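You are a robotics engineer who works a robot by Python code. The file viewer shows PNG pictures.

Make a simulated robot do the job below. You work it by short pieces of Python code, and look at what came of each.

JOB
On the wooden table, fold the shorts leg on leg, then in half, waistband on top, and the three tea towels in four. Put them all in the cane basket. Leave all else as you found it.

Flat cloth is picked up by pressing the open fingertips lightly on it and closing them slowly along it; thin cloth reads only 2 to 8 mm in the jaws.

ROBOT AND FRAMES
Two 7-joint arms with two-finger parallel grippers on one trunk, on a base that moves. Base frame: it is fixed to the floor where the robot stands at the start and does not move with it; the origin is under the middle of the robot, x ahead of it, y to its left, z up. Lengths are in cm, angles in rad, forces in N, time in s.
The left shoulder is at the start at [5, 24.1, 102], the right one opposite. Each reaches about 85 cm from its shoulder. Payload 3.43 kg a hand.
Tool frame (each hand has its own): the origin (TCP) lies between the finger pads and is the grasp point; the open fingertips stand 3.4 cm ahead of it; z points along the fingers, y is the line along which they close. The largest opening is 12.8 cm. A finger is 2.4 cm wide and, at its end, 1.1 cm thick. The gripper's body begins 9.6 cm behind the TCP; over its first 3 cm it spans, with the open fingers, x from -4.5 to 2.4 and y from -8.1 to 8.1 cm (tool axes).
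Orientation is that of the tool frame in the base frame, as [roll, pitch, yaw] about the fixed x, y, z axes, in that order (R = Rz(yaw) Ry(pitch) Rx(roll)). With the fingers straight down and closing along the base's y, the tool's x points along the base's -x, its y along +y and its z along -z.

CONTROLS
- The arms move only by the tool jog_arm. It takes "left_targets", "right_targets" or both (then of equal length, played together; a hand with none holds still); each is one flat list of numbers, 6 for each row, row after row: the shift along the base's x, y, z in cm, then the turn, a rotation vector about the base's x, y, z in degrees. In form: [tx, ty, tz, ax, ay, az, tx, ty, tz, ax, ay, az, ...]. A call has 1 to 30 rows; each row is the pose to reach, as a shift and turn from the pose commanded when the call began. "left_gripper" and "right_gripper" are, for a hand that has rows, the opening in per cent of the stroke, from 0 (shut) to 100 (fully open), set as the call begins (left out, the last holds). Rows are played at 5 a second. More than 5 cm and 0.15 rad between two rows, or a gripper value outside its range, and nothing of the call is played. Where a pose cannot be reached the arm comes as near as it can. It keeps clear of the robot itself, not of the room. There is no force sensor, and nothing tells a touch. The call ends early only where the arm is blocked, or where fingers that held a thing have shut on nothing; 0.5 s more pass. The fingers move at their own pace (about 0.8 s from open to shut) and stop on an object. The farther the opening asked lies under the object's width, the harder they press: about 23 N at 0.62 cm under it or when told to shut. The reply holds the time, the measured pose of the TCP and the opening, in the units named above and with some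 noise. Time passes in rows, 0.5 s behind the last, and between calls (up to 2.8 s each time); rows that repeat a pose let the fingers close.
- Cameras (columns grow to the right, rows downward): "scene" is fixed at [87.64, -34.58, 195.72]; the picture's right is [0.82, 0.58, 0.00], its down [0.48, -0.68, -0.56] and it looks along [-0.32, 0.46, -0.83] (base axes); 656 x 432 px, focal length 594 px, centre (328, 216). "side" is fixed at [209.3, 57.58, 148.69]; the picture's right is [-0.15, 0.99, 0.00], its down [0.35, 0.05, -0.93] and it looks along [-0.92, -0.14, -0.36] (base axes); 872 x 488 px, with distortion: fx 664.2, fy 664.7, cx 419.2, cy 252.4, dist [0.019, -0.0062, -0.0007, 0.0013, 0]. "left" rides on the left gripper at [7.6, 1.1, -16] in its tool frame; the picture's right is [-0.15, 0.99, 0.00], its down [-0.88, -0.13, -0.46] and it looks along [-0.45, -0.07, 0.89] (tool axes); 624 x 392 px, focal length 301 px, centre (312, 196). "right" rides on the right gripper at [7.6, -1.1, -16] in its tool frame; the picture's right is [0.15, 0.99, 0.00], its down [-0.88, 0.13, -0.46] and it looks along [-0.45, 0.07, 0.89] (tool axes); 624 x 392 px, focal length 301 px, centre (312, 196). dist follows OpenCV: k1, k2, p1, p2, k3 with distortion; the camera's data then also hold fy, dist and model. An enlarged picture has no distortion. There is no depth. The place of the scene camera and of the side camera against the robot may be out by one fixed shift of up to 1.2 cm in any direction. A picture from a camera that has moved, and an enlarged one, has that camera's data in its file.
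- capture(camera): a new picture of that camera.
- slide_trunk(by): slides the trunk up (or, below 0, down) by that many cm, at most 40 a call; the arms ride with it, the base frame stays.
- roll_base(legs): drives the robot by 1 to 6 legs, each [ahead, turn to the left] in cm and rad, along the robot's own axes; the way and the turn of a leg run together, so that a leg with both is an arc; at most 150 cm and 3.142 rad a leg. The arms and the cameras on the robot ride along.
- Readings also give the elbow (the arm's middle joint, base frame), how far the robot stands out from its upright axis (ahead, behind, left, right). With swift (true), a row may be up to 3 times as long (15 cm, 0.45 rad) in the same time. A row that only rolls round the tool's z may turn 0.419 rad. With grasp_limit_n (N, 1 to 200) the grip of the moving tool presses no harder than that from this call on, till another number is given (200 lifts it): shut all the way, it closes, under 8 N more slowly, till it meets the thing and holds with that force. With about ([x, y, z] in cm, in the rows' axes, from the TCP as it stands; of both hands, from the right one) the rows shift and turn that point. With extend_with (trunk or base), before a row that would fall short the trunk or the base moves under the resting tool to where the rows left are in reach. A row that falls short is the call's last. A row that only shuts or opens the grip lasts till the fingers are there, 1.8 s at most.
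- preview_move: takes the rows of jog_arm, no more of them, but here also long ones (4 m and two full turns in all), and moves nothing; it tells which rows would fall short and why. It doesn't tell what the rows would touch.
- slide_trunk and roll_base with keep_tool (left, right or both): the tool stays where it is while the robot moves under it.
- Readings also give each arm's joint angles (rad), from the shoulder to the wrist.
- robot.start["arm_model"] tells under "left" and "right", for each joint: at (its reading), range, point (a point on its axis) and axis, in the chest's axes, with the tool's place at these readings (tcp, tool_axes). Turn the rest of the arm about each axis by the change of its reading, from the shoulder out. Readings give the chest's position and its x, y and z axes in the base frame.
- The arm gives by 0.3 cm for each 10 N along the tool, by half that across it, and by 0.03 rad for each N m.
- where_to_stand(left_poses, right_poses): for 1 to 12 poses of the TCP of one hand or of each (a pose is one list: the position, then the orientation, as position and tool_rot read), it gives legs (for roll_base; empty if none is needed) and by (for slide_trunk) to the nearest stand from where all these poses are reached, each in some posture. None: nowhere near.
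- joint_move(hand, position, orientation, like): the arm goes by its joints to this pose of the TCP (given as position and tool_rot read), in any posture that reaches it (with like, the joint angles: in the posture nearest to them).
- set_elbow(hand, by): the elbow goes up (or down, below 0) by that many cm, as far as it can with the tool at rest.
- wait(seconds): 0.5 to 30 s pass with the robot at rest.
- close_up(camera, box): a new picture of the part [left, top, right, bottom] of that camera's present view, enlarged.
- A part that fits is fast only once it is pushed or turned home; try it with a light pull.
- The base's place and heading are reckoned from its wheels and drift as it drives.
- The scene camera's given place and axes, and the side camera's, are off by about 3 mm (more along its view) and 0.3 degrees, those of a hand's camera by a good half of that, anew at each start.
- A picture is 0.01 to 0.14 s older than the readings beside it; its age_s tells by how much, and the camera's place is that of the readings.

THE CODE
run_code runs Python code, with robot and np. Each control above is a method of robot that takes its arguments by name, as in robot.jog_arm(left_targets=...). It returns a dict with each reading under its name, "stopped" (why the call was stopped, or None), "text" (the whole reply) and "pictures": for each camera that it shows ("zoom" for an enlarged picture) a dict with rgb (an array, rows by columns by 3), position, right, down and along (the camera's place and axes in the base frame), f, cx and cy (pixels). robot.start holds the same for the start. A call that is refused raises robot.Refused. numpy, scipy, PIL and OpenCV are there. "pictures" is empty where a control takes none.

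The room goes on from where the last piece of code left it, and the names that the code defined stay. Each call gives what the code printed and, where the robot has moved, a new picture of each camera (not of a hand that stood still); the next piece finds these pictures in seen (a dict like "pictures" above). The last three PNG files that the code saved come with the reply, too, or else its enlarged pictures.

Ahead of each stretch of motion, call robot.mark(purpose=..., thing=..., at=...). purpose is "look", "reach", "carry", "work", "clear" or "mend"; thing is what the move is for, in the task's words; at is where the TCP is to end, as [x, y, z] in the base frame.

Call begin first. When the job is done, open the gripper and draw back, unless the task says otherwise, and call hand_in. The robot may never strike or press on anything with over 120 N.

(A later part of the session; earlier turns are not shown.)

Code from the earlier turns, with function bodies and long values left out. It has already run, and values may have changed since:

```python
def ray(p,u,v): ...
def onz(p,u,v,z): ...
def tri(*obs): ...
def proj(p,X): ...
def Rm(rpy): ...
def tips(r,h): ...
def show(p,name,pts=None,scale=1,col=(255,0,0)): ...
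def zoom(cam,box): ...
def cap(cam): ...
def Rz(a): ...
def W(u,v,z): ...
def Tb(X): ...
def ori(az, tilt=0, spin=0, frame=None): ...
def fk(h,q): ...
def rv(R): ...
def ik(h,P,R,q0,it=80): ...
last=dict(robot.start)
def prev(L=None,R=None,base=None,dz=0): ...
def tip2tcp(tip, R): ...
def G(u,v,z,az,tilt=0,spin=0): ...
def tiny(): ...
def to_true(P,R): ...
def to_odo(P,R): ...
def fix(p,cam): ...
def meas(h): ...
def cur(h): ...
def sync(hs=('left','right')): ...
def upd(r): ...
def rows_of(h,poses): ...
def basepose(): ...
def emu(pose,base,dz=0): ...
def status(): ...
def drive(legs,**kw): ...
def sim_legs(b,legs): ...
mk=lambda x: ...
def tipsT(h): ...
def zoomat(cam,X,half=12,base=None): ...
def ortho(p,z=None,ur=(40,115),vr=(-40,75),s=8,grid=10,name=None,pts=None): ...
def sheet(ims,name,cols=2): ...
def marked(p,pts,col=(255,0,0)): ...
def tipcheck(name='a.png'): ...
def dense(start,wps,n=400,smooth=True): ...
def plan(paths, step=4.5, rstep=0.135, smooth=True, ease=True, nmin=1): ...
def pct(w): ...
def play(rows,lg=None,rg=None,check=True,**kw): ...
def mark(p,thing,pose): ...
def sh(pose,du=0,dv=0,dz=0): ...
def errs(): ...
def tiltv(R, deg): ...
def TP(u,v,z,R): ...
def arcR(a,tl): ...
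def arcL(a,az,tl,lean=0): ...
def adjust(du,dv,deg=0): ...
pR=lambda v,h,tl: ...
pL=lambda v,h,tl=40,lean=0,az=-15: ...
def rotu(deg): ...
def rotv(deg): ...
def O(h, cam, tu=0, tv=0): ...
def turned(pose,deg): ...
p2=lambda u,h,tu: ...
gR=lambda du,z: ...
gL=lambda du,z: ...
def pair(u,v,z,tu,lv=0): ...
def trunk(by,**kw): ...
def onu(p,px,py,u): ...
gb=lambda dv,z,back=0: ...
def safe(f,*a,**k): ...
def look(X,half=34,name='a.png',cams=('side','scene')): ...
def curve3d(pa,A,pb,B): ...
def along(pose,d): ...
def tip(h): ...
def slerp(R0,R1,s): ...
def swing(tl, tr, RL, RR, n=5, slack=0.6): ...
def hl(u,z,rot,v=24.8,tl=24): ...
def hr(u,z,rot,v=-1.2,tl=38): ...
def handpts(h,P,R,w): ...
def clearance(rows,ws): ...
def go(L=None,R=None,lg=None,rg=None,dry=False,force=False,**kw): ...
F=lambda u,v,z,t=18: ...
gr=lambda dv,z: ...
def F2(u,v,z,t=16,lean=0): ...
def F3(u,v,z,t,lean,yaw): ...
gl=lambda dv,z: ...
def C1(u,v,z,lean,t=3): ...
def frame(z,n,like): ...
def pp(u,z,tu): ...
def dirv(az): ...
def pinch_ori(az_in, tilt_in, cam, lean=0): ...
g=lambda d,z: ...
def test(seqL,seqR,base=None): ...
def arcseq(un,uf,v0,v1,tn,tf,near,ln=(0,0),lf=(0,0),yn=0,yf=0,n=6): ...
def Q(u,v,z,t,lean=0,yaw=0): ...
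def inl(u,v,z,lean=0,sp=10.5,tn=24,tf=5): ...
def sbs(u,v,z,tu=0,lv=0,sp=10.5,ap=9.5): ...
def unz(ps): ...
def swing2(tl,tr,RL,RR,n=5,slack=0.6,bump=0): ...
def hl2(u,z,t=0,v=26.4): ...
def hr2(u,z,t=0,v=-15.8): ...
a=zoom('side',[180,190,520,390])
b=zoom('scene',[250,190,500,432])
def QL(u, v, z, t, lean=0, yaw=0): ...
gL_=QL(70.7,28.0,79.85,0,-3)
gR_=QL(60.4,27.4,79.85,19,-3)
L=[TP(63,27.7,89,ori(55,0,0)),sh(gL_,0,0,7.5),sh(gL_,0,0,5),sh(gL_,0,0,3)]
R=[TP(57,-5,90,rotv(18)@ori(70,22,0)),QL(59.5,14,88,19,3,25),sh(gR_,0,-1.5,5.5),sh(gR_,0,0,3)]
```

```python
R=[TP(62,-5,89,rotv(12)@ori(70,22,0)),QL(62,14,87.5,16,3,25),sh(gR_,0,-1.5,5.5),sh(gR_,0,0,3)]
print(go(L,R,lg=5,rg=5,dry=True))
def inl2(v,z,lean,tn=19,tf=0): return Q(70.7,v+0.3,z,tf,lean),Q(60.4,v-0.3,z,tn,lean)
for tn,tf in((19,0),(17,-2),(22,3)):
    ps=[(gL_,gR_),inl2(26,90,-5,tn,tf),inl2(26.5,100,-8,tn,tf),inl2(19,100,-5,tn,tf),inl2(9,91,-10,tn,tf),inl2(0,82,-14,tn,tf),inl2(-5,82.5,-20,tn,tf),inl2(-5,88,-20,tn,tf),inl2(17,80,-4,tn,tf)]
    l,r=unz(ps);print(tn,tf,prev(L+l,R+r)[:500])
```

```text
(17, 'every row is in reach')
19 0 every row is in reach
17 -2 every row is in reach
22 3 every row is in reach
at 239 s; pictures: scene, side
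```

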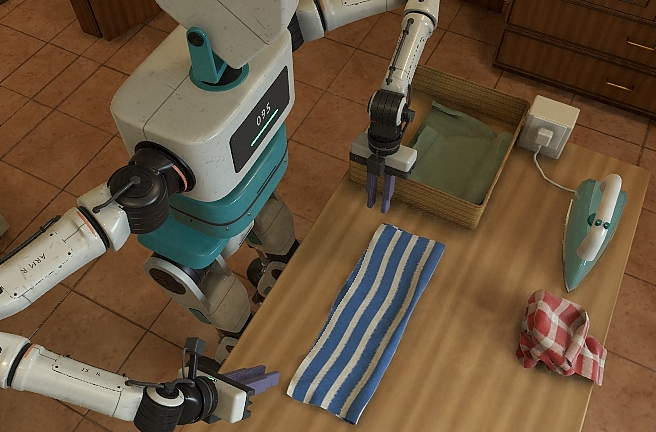

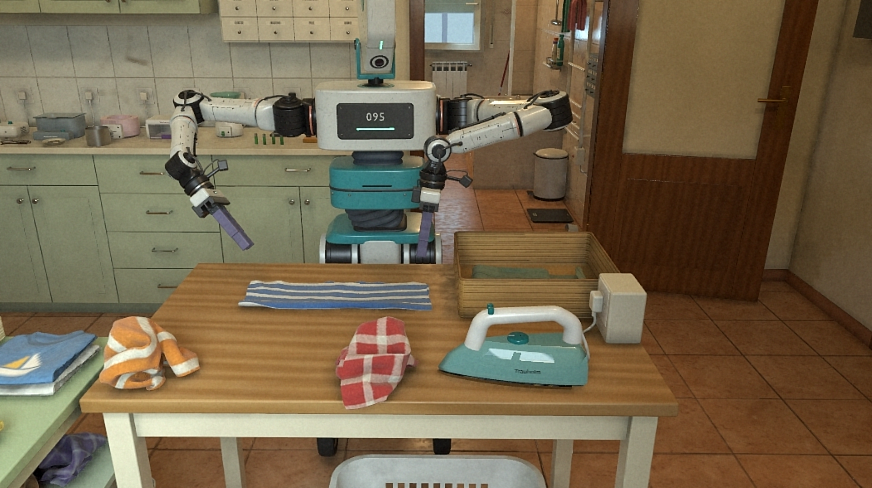

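```python
mark('reach','blue tea towel, left end',gL_)
go(L,R,lg=5,rg=5)
status()
a=zoom('side',[320,140,540,330]); b=zoom('scene',[340,170,480,290])
sheet([a,b,cap('left'),cap('right')],'now.png',2)
```

```text
left tcp(uvz) [70.72 28.21 86.15] err [ 0.02  0.03 -0.1 ] rot err 0.004 w 5.01 q [ 1.62  0.5  -1.91  1.57  1.65 -1.21 -2.14] elbow [ 54.02  52.77 118.8 ]
right tcp(uvz) [59.28 27.62 86.41] err [-0.01  0.05 -0.04] rot err 0.004 w 4.97 q [ 1.31 -0.19 -1.65  1.58 -2.14  1.68  1.81] elbow [ 57.35  -0.71 109.9 ]
base [22.66 13.89  2.48] chest z 117.98 t 243.0 stopped None
at 243 s; pictures: scene, right, left, side, now.png
```

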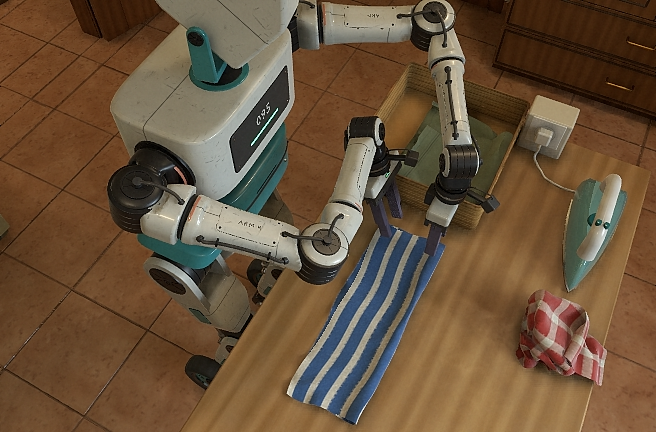

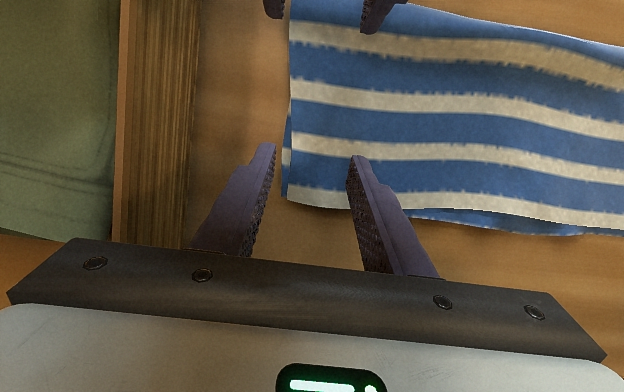

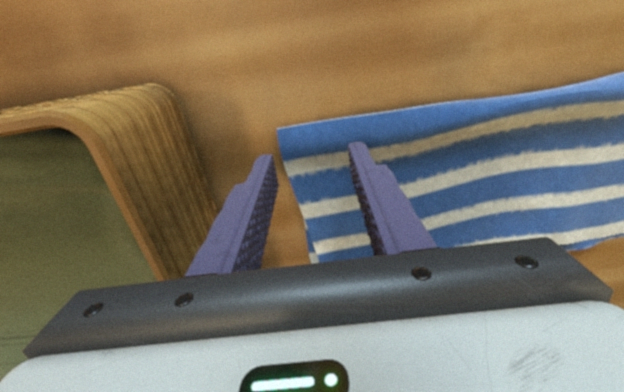

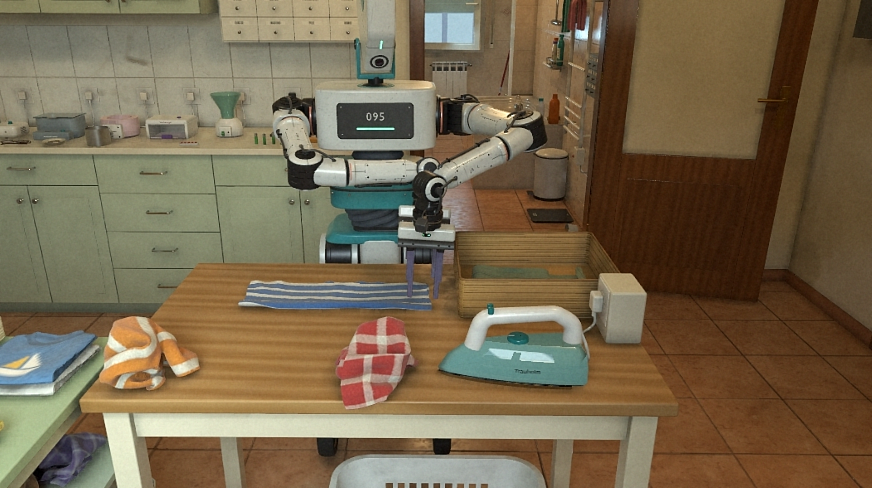

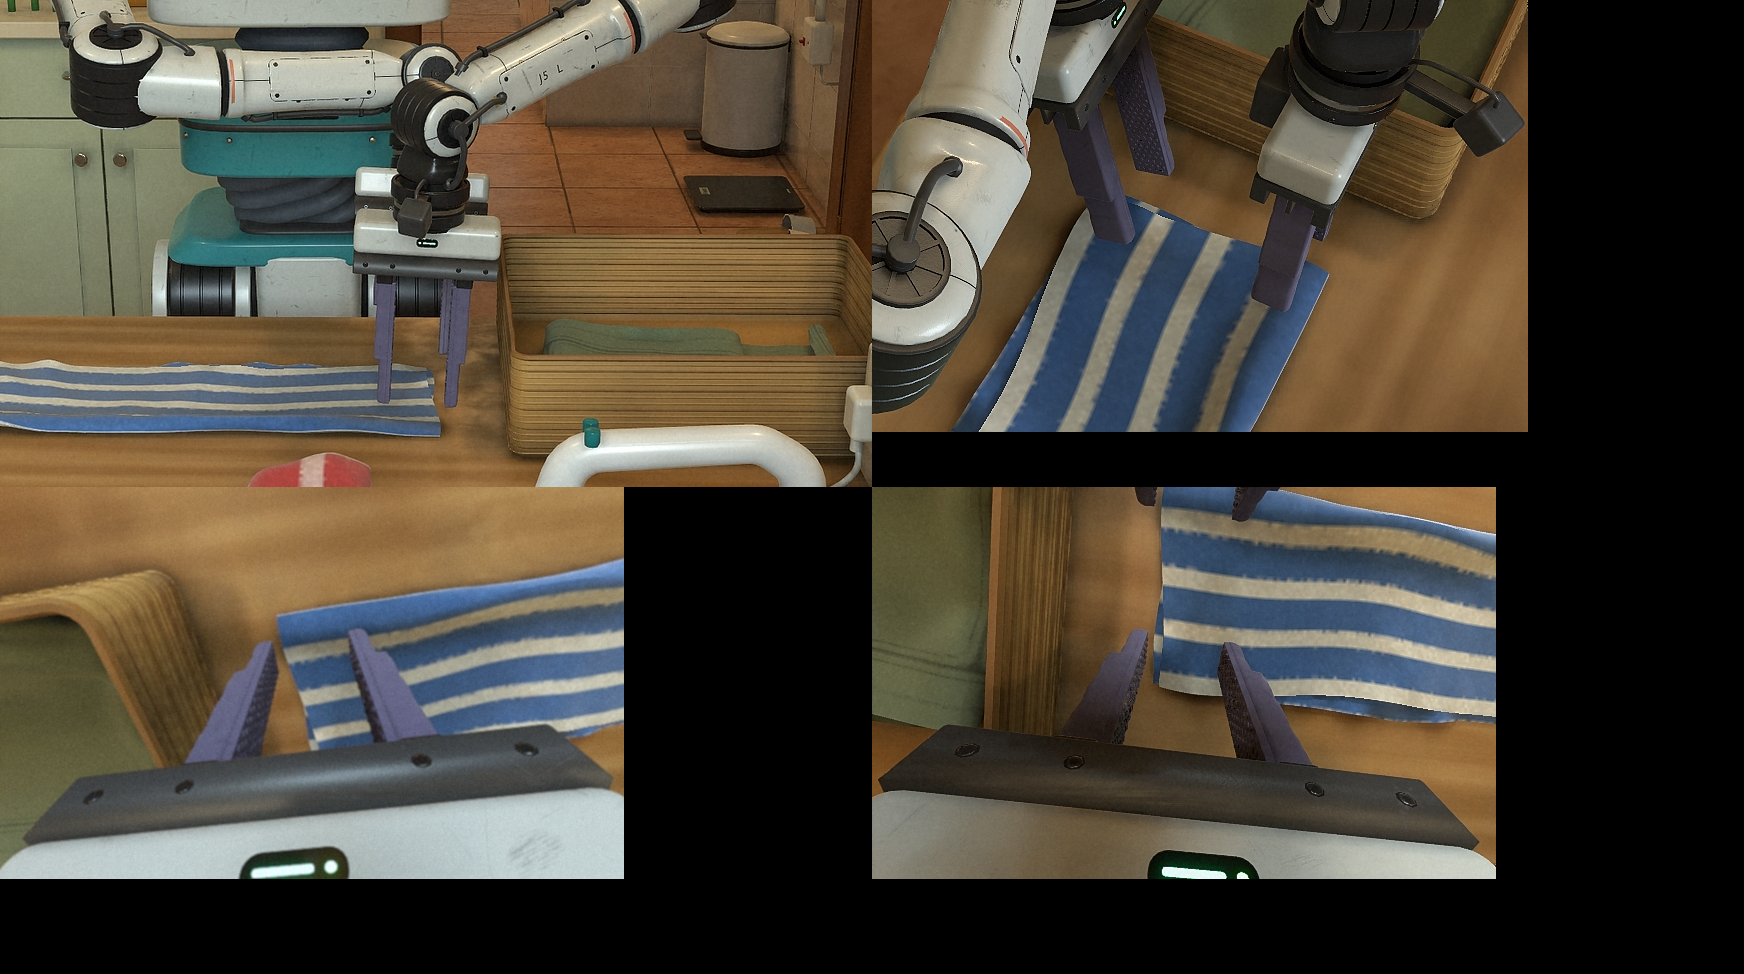

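```python
def pinch2(pL,pR,d,w,k=0.7,ws=None):
    # d: table direction (du,dv) toward the inner finger
    out=[]
    for i,x in enumerate(ws or (w*0.62,w*0.3,0)):
        s=k*(i+1);a=[sh(pL,d[0]*s,d[1]*s,0)] if pL else None;b=[sh(pR,d[0]*s,d[1]*s,0)] if pR else None
        safe(go,a,b,lg=x if pL else None,rg=x if pR else None,nmin=2 if x>0 else 3,ease=False)
        out.append((last['left_width'],last['right_width']))
    return out
go([gL_],[gR_],step=1.5);print(errs())
print(pinch2(gL_,gR_,(0,-1),5));print(errs())
status()
a=zoom('side',[370,250,470,320]); b=zoom('scene',[340,170,480,290])
sheet([a,b,cap('left'),cap('right')],'now.png',2)
```

```text
clearance {('right', 'basket right'): (1.2, 1)}
{'left': (array([0.07, 0.02, 0.38]), 0.004, 5.01), 'right': (array([-0.03,  0.05,  0.29]), 0.006, 4.93)}
clearance {('right', 'basket right'): (1.2, 0)}
clearance {('right', 'basket right'): (1.5, 0)}
clearance {('right', 'basket right'): (1.8, 0)}
[(3.09, 3.04), (1.36, 1.4), (1.09, 1.21)]
{'left': (array([0.04, 0.07, 0.36]), 0.005, 1.09), 'right': (array([0.02, 0.18, 0.33]), 0.005, 1.21)}
left tcp(uvz) [70.74 26.15 83.61] err [0.04 0.07 0.36] rot err 0.005 w 1.09 q [ 1.58  0.42 -1.93  1.52  1.63 -1.17 -2.11] elbow [ 54.94  50.72 117.5 ]
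right tcp(uvz) [59.32 25.65 83.78] err [0.02 0.18 0.33] rot err 0.005 w 1.21 q [ 1.27 -0.12 -1.7   1.63 -2.18  1.64  1.82] elbow [ 57.58  -2.66 108.6 ]
base [22.66 13.9   2.48] chest z 117.82 t 247.9 stopped None
at 248 s; pictures: scene, right, left, side, now.png
```

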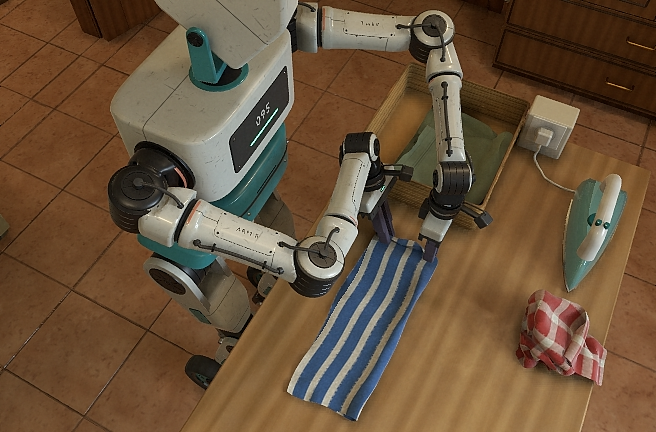

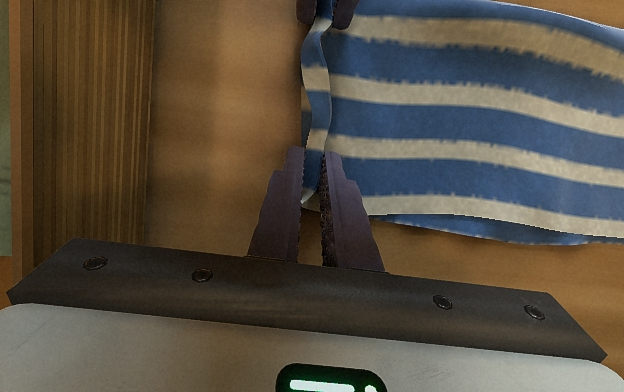

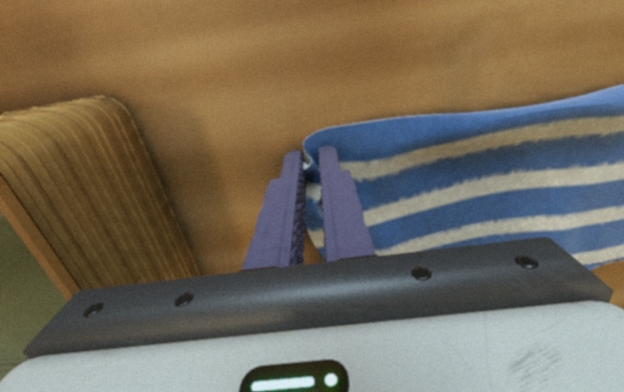

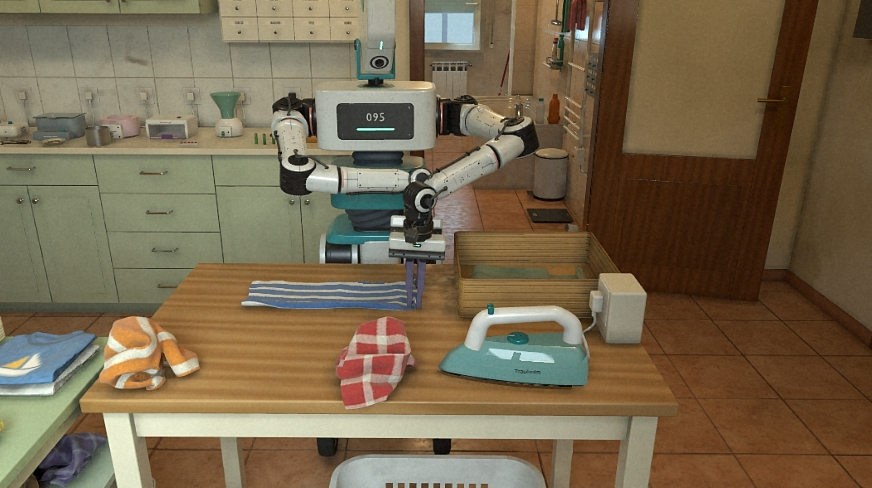

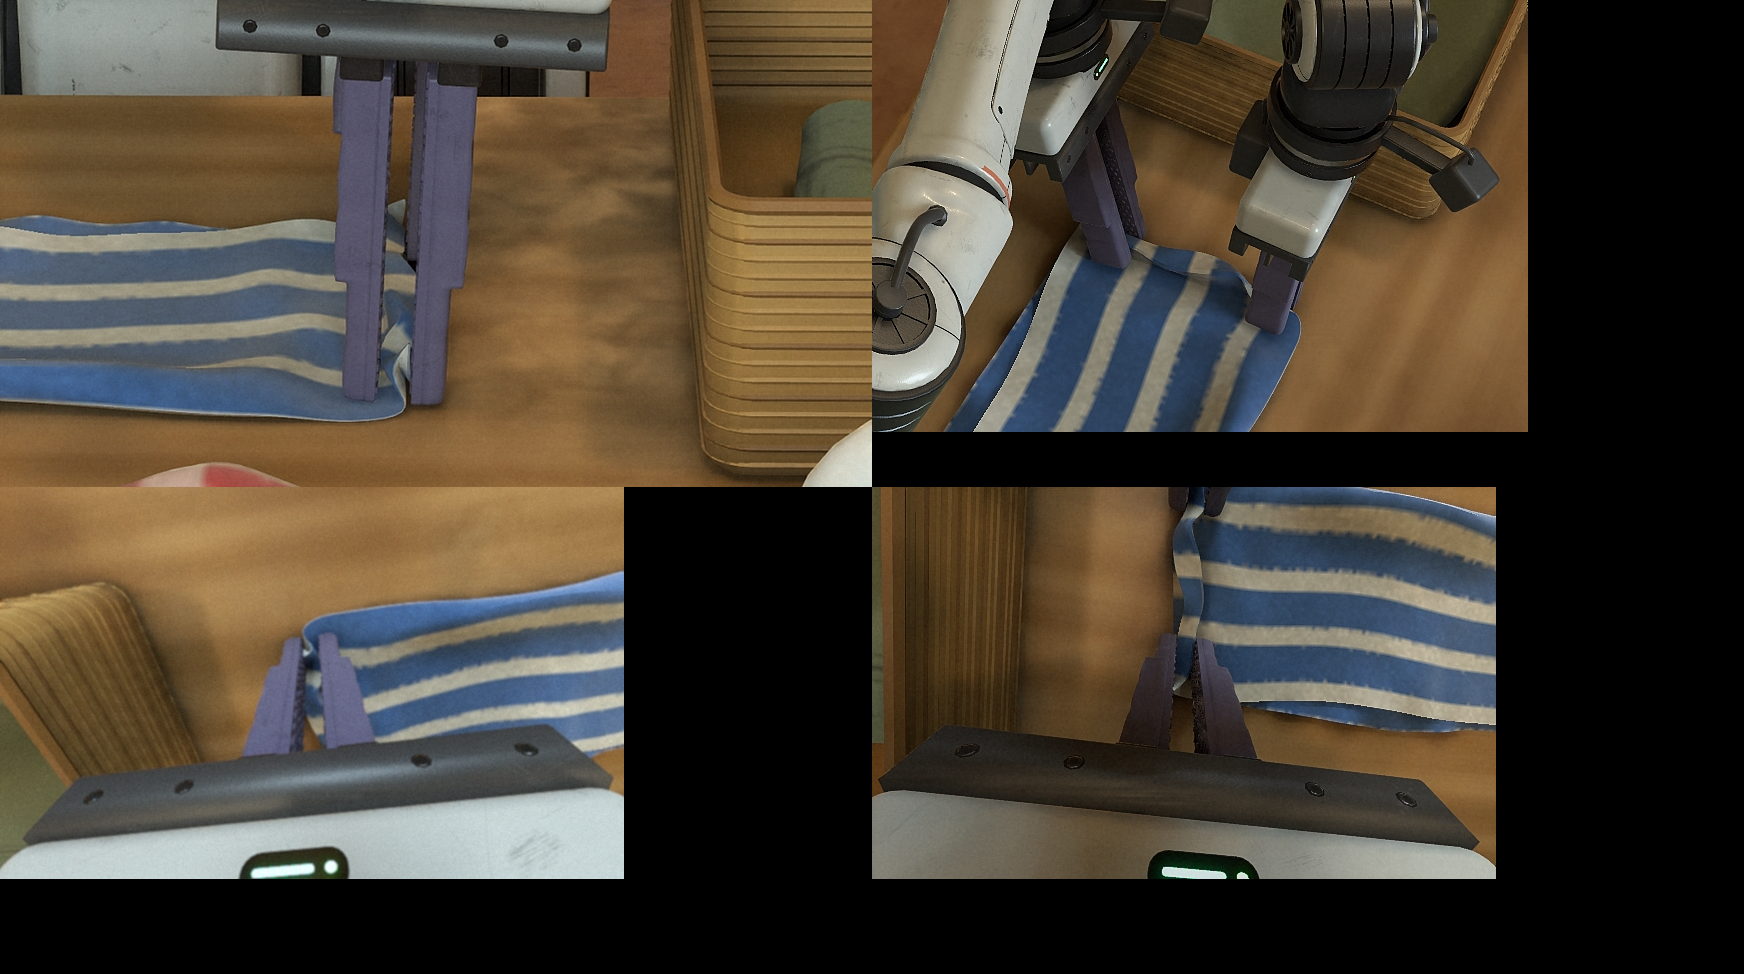

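```python
ps=[inl2(25.6,83,-4),inl2(25,91,-7),inl2(25.5,100,-8),inl2(20.5,100,-5)]
L,R=unz(ps)
mark('work','blue tea towel, second fold',L[-1])
safe(go,L,R,step=2.6)
status()
a=zoom('side',[260,190,480,330]); b=zoom('scene',[270,190,470,410])
sheet([a,b,cap('left'),cap('right')],'now.png',2)
```

```text
left tcp(uvz) [ 70.71  21.1  103.37] err [ 0.01  0.01 -0.02] rot err 0.005 w 1.04 q [ 1.88  0.35 -1.72  1.49  1.91 -1.47 -2.08] elbow [ 54.44  48.57 126.9 ]
right tcp(uvz) [ 59.28  20.52 103.24] err [-0.02  0.04  0.04] rot err 0.004 w 1.2 q [ 1.83  0.01 -1.54  1.84 -1.61  1.72  1.84] elbow [ 58.64  -6.64 126.  ]
base [22.66 13.9   2.48] chest z 118.06 t 250.6 stopped None
at 251 s; pictures: scene, right, left, side, now.png
```

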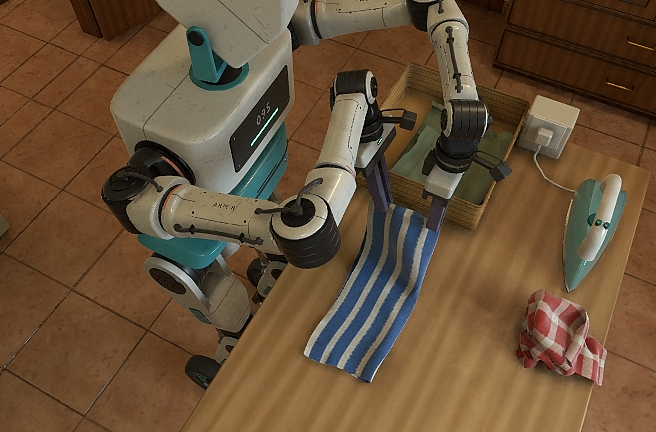

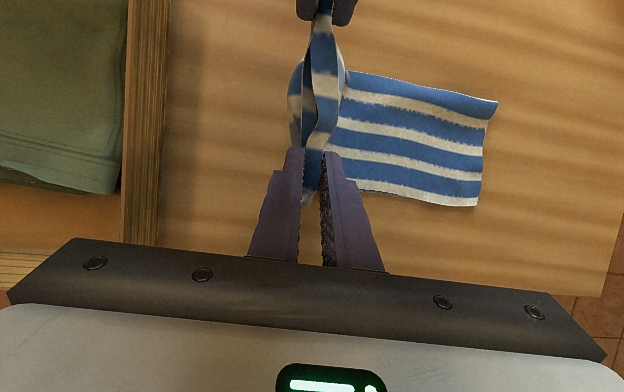

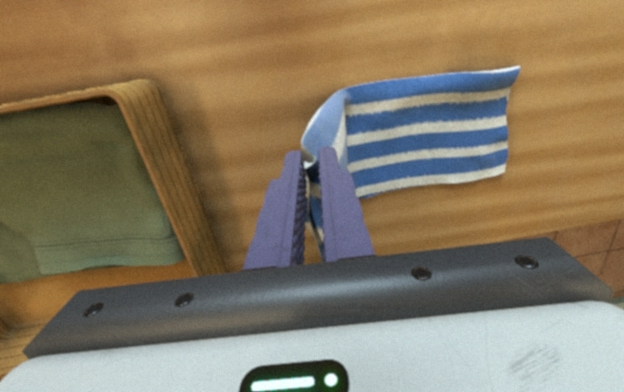

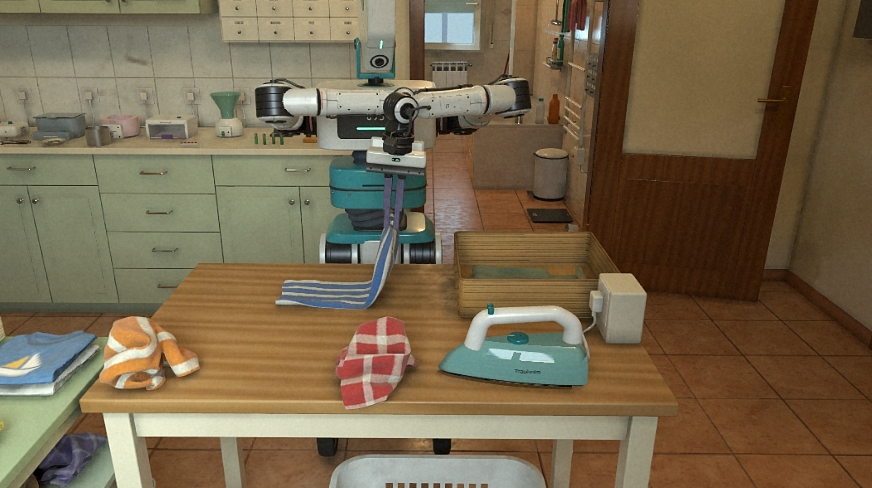

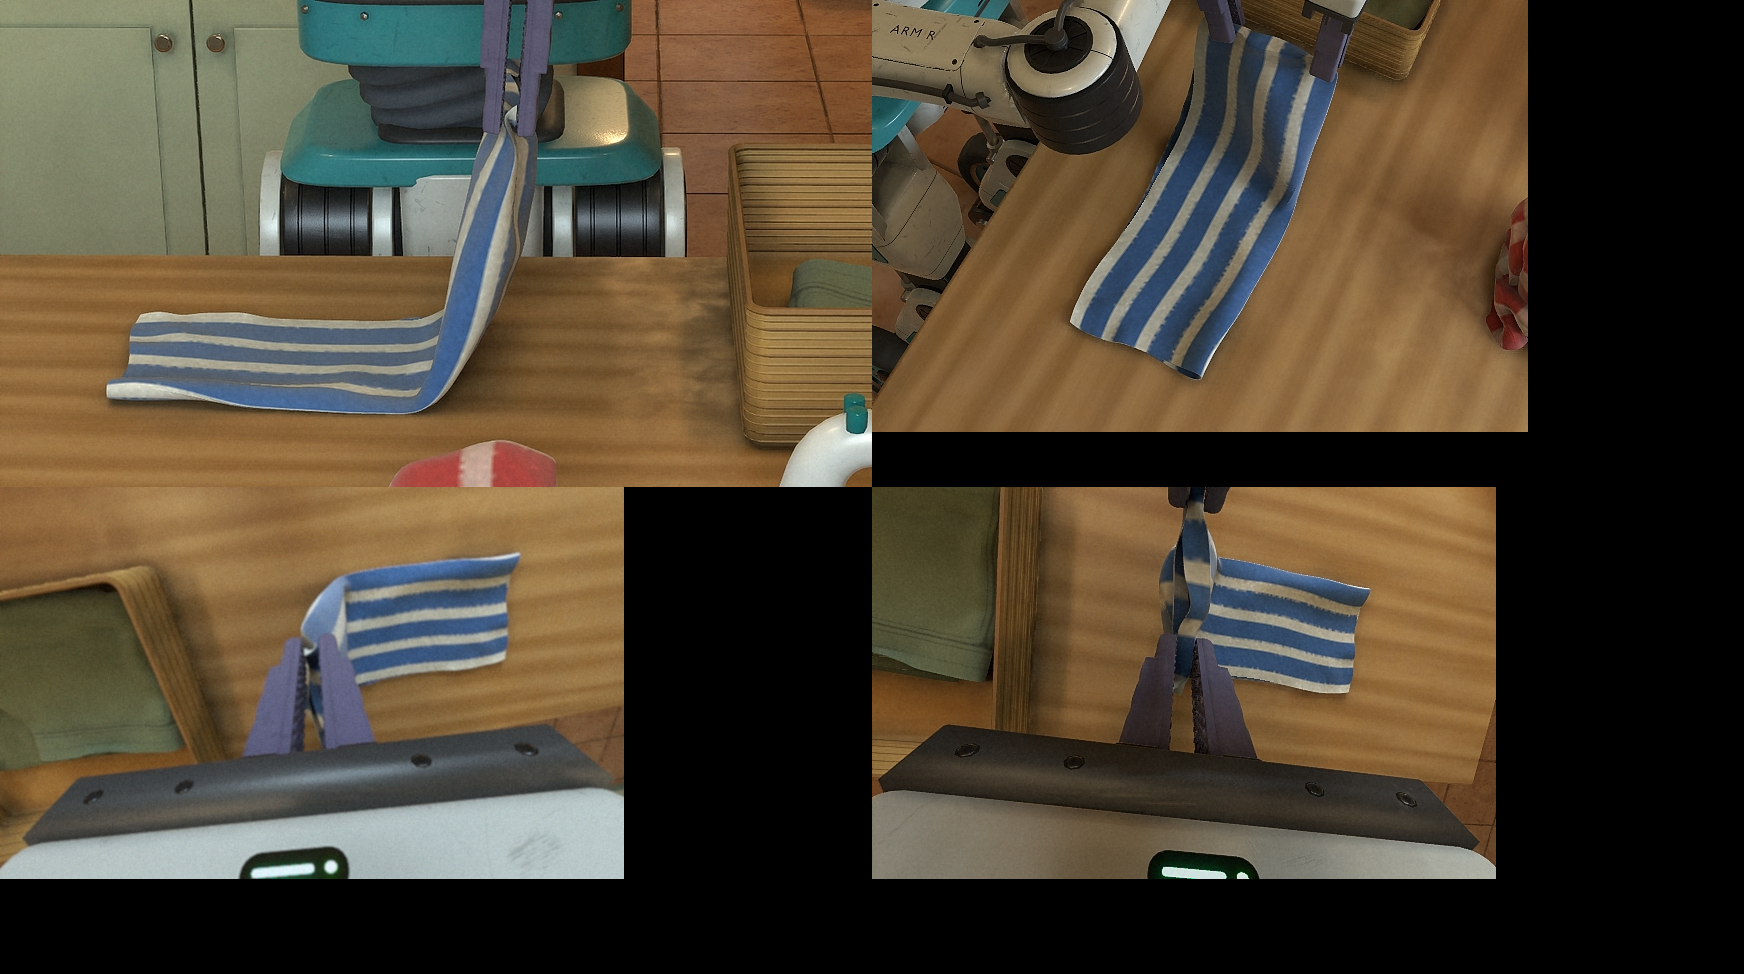

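```python
for p in((1071-872,321),(1203-872,379),(1140-872,350)): print(Tb(onz(b,*p,80.4)).round(1))
for vend in(-3.5,-5):
    ps=[inl2(17,99.5,-4),inl2(7,91,-8),inl2(vend,82,-14),inl2(vend-4.5,82.5,-22),inl2(vend-4,88,-20)]
    print(go(*unz(ps),dry=True))
```

```text
[57.1 -7.9 80.4]
[71.9 -7.1 80.4]
[64.9 -7.3 80.4]
(11, "left hand would fall short: row 9, 10, 11 (row 9: the arm would meet the robot's body; short by 3.2 cm and 0.105 rad; no clear posture reaches the last pose from here; it does with the tool turned by [-0.524, -0.07, 0.0] rad about the base axes; with extend_with the robot looks for a place from which the rows are in reach)")
(11, "left hand would fall short: row 8, 9, 10, 11 (row 8: the arm would meet the robot's body; short by 2.1 cm and 0.017 rad; no clear posture reaches the last pose from here; it does with the tool turned by [-0.524, -0.07, 0.0] rad about the base axes; with extend_with the robot looks for a place from which the rows are in reach)")
at 251 s; pictures: scene, side
```

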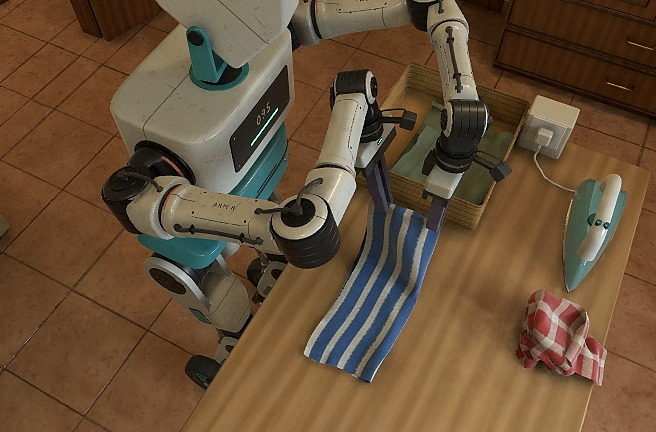

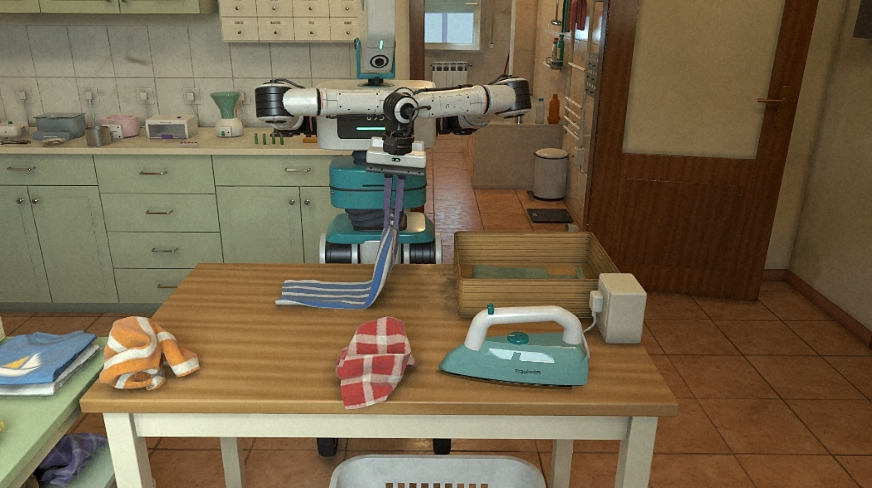

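```python
for ln,lb in((0,-8),(-5,-12),(-8,-16)):
    ps=[inl2(29.5,103,-6),inl2(22,100,-3),inl2(12,91,ln/2),inl2(2,82,ln),inl2(-2.5,82.5,lb),inl2(-2,88,lb)]
    print(go(*unz(ps),dry=True))
```

```text
(14, "left hand would fall short: row 11, 12, 13, 14 (row 11: the arm would meet the robot's body; short by 1.1 cm and 0.0 rad; no clear posture reaches the last pose from here; it does with the tool turned by [-0.524, -0.07, 0.0] rad about the base axes; with extend_with the robot looks for a place from which the rows are in reach)")
(14, 'every row is in reach')
(14, 'every row is in reach')
at 251 s; pictures: scene, side
```

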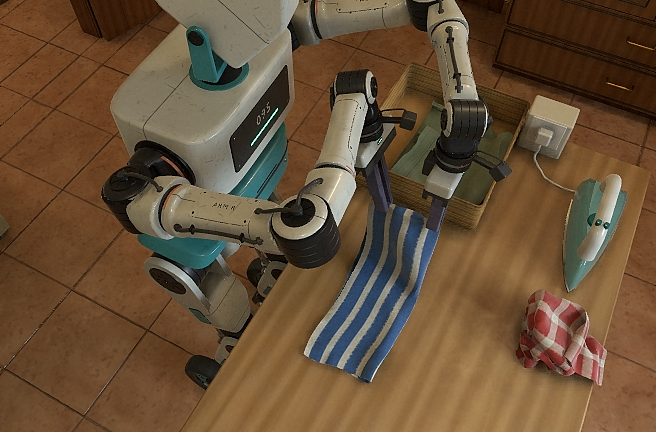

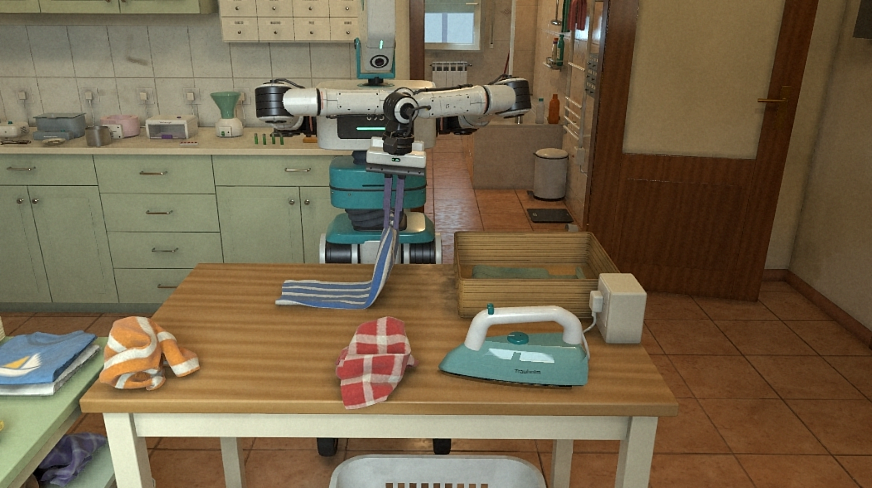

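```python
ps=[inl2(31,102.5,-6),inl2(24,100.2,-3)]
L,R=unz(ps)
mark('work','blue tea towel, second fold',L[-1])
go(L,R,step=2.8)
status()
a=zoom('side',[260,190,480,330]); b=zoom('scene',[270,190,470,410])
sheet([a,ortho(b,80.4,(50,82),(-14,36),14),cap('left'),cap('right')],'now.png',2)
```

```text
left tcp(uvz) [ 70.8   24.5  103.56] err [ 0.1   0.03 -0.04] rot err 0.006 w 1.04 q [ 1.89  0.42 -1.73  1.52  1.89 -1.51 -2.12] elbow [ 53.71  50.59 126.8 ]
right tcp(uvz) [ 59.26  23.87 103.38] err [-0.03  0.01 -0.03] rot err 0.004 w 1.2 q [ 1.83 -0.07 -1.53  1.74 -1.62  1.69  1.84] elbow [ 58.28  -4.17 125.9 ]
base [22.66 13.9   2.48] chest z 118.0 t 252.7 stopped None
at 253 s; pictures: scene, right, left, side, now.png
```

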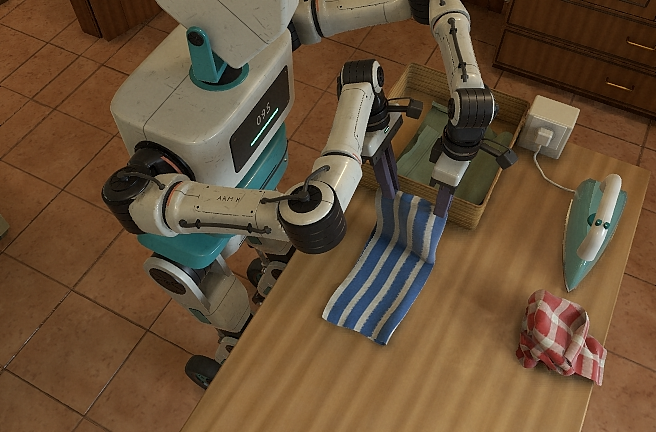

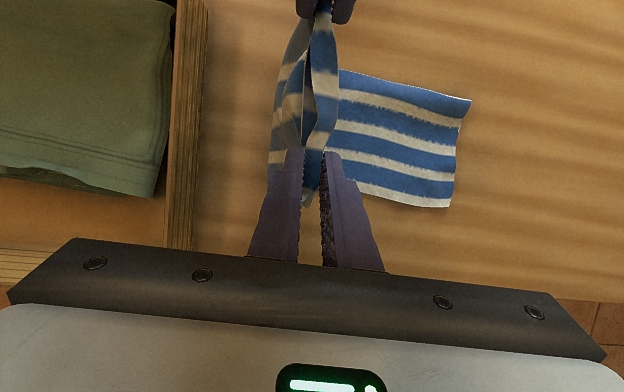

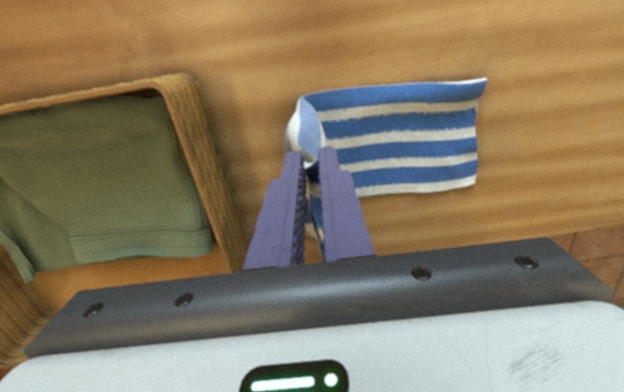

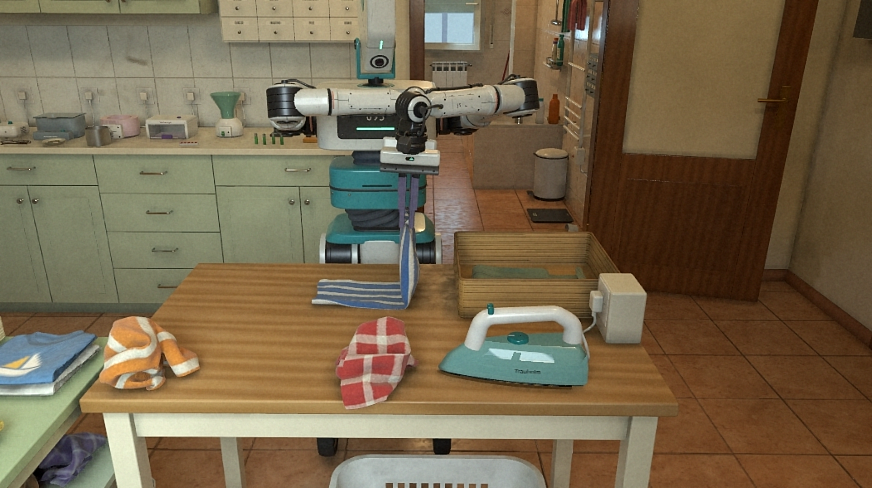

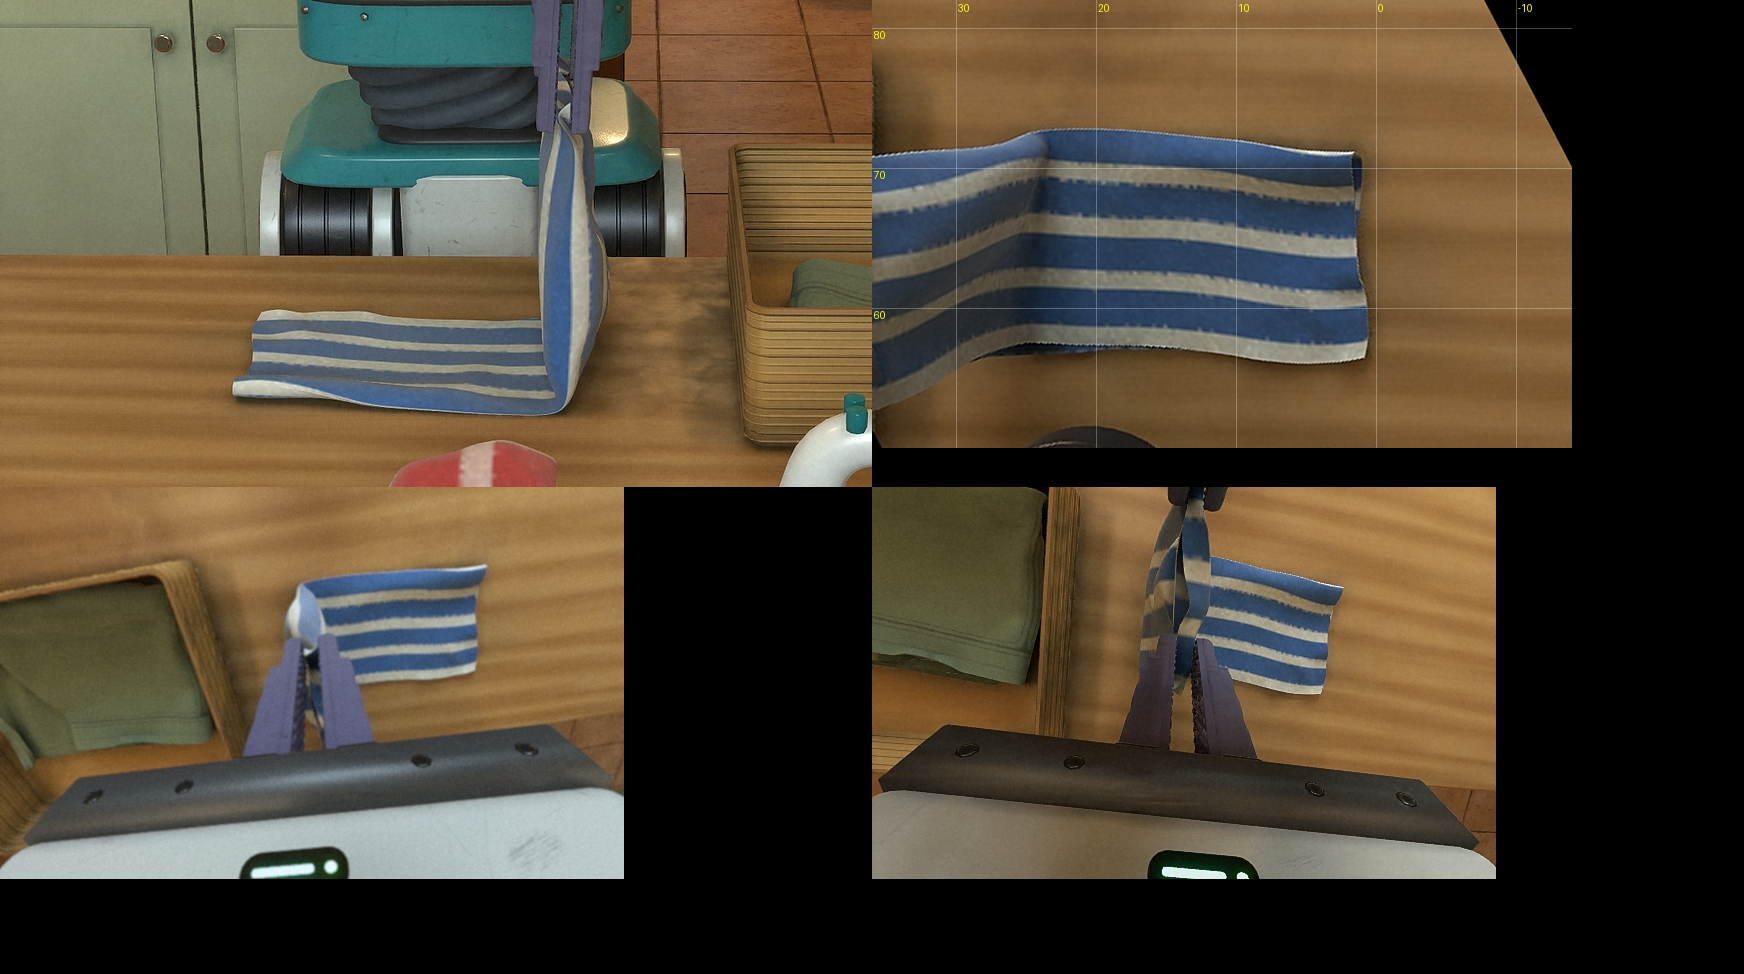

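```python
def inl3(u,v,z,lean,tn=19,tf=0): return Q(u+5.15,v+0.3,z,tf,lean),Q(u-5.15,v-0.3,z,tn,lean)
ps=[inl3(64.9,14,91.2,-1),inl3(64.15,4.0,81.9,0)]
L,R=unz(ps)
print(go(*unz(ps+[inl3(64.0,-0.8,82.3,-8),inl3(64.3,0,88,-8)]),dry=True))
mark('work','blue tea towel, second fold',L[-1])
go(L,R,step=2.4)
status()
a=zoom('side',[280,230,440,330]); b=zoom('scene',[290,220,460,390])
sheet([a,b,cap('left'),cap('right')],'now.png',2)
```

```text
(10, 'every row is in reach')
left tcp(uvz) [69.29  4.32 85.26] err [-0.01  0.02 -0.04] rot err 0.009 w 1.04 q [ 1.55 -0.24 -1.88  1.01  1.71 -1.29 -1.96] elbow [ 56.48  30.61 116.6 ]
right tcp(uvz) [57.85  3.82 85.11] err [-0.04  0.12 -0.  ] rot err 0.007 w 1.21 q [ 1.54  0.58 -1.98  2.34 -2.22  1.4   1.93] elbow [ 56.31 -24.09 116.4 ]
base [22.66 13.9   2.48] chest z 117.91 t 256.1 stopped None
at 256 s; pictures: scene, right, left, side, now.png
```

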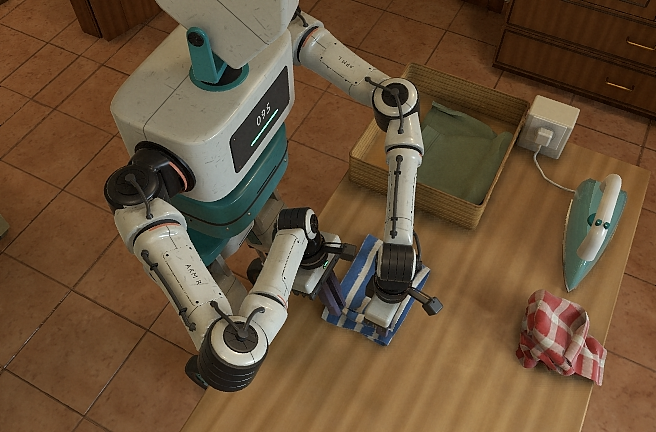

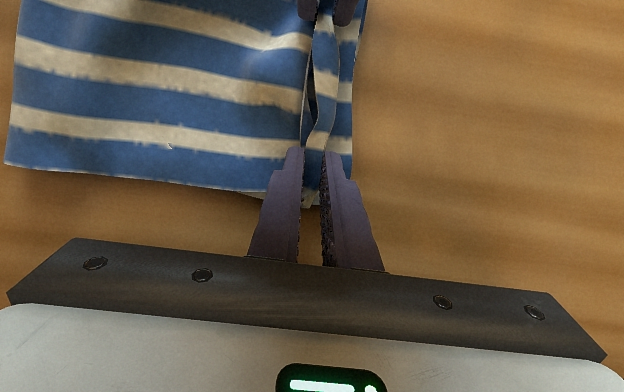

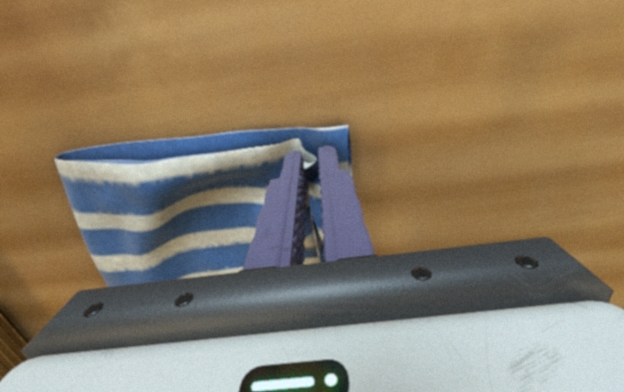

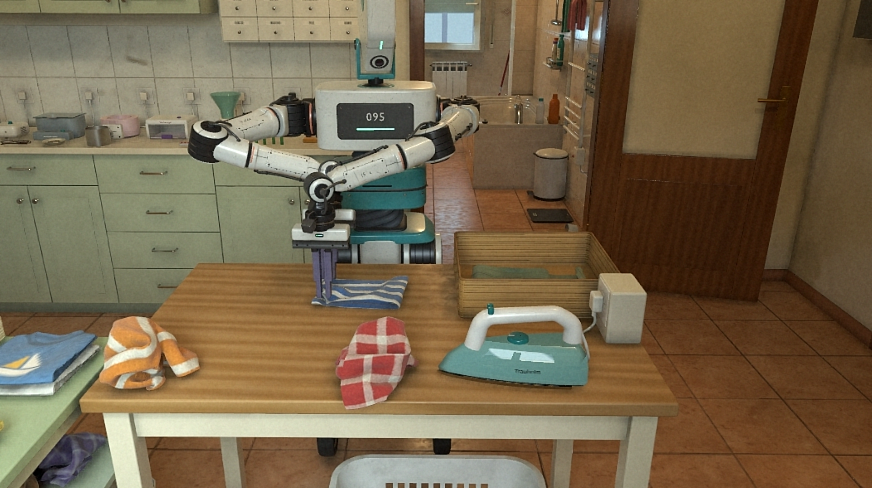

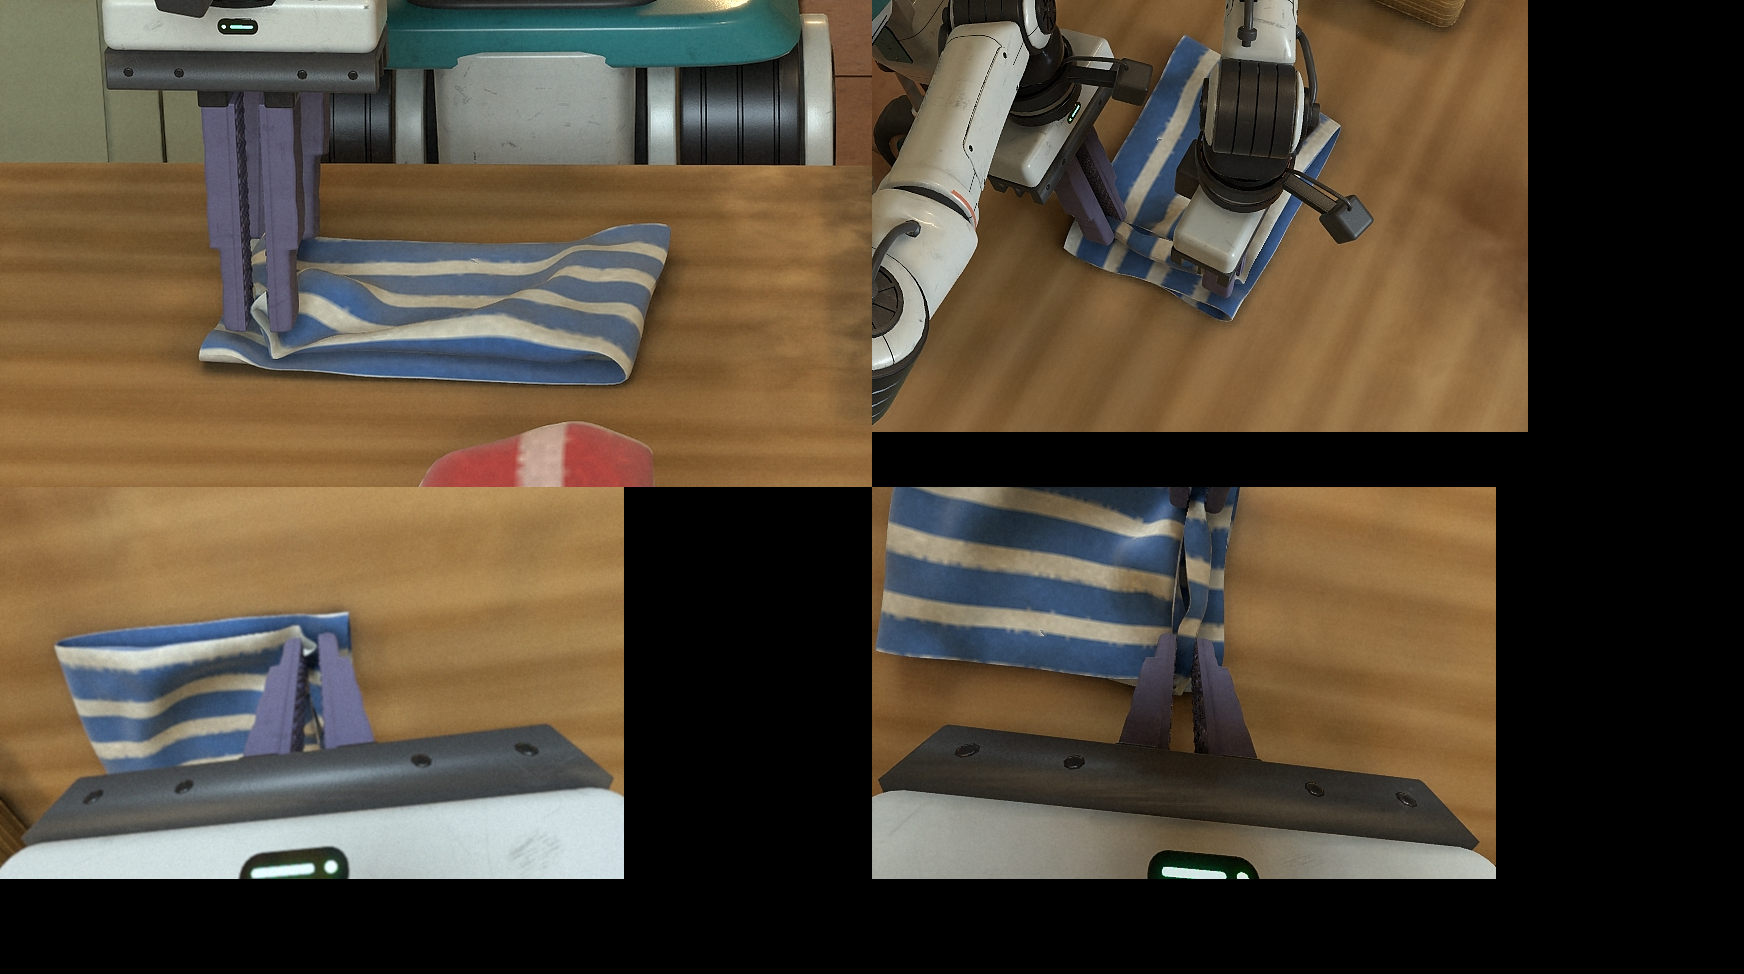

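```python
mark('clear','blue tea towel',inl3(64.3,0,89,-8)[0])
p=inl3(64.15,3.5,82.1,-1)
safe(go,[p[0]],[p[1]],lg=3.2,rg=3.2,nmin=2,ease=False)
go(*unz([inl3(64.0,-1.0,82.2,-9),inl3(64.3,-1.0,85,-10),inl3(64.8,3,89,-8)]),step=2.2)
status()
a=zoom('side',[280,230,440,330]); b=zoom('scene',[290,220,460,390])
sheet([a,b,cap('left'),cap('right')],'now.png',2)
```

```text
left tcp(uvz) [70.03  3.78 92.28] err [ 0.08  0.01 -0.09] rot err 0.003 w 3.24 q [ 1.65 -0.13 -1.77  1.13  1.79 -1.28 -1.97] elbow [ 57.14  33.95 120.  ]
right tcp(uvz) [58.56  3.21 92.18] err [ 0.01  0.06 -0.  ] rot err 0.003 w 3.21 q [ 1.72  0.52 -1.85  2.34 -1.91  1.56  1.87] elbow [ 57.08 -22.18 121.5 ]
base [22.66 13.89  2.48] chest z 117.97 t 259.3 stopped None
at 259 s; pictures: scene, right, left, side, now.png
```

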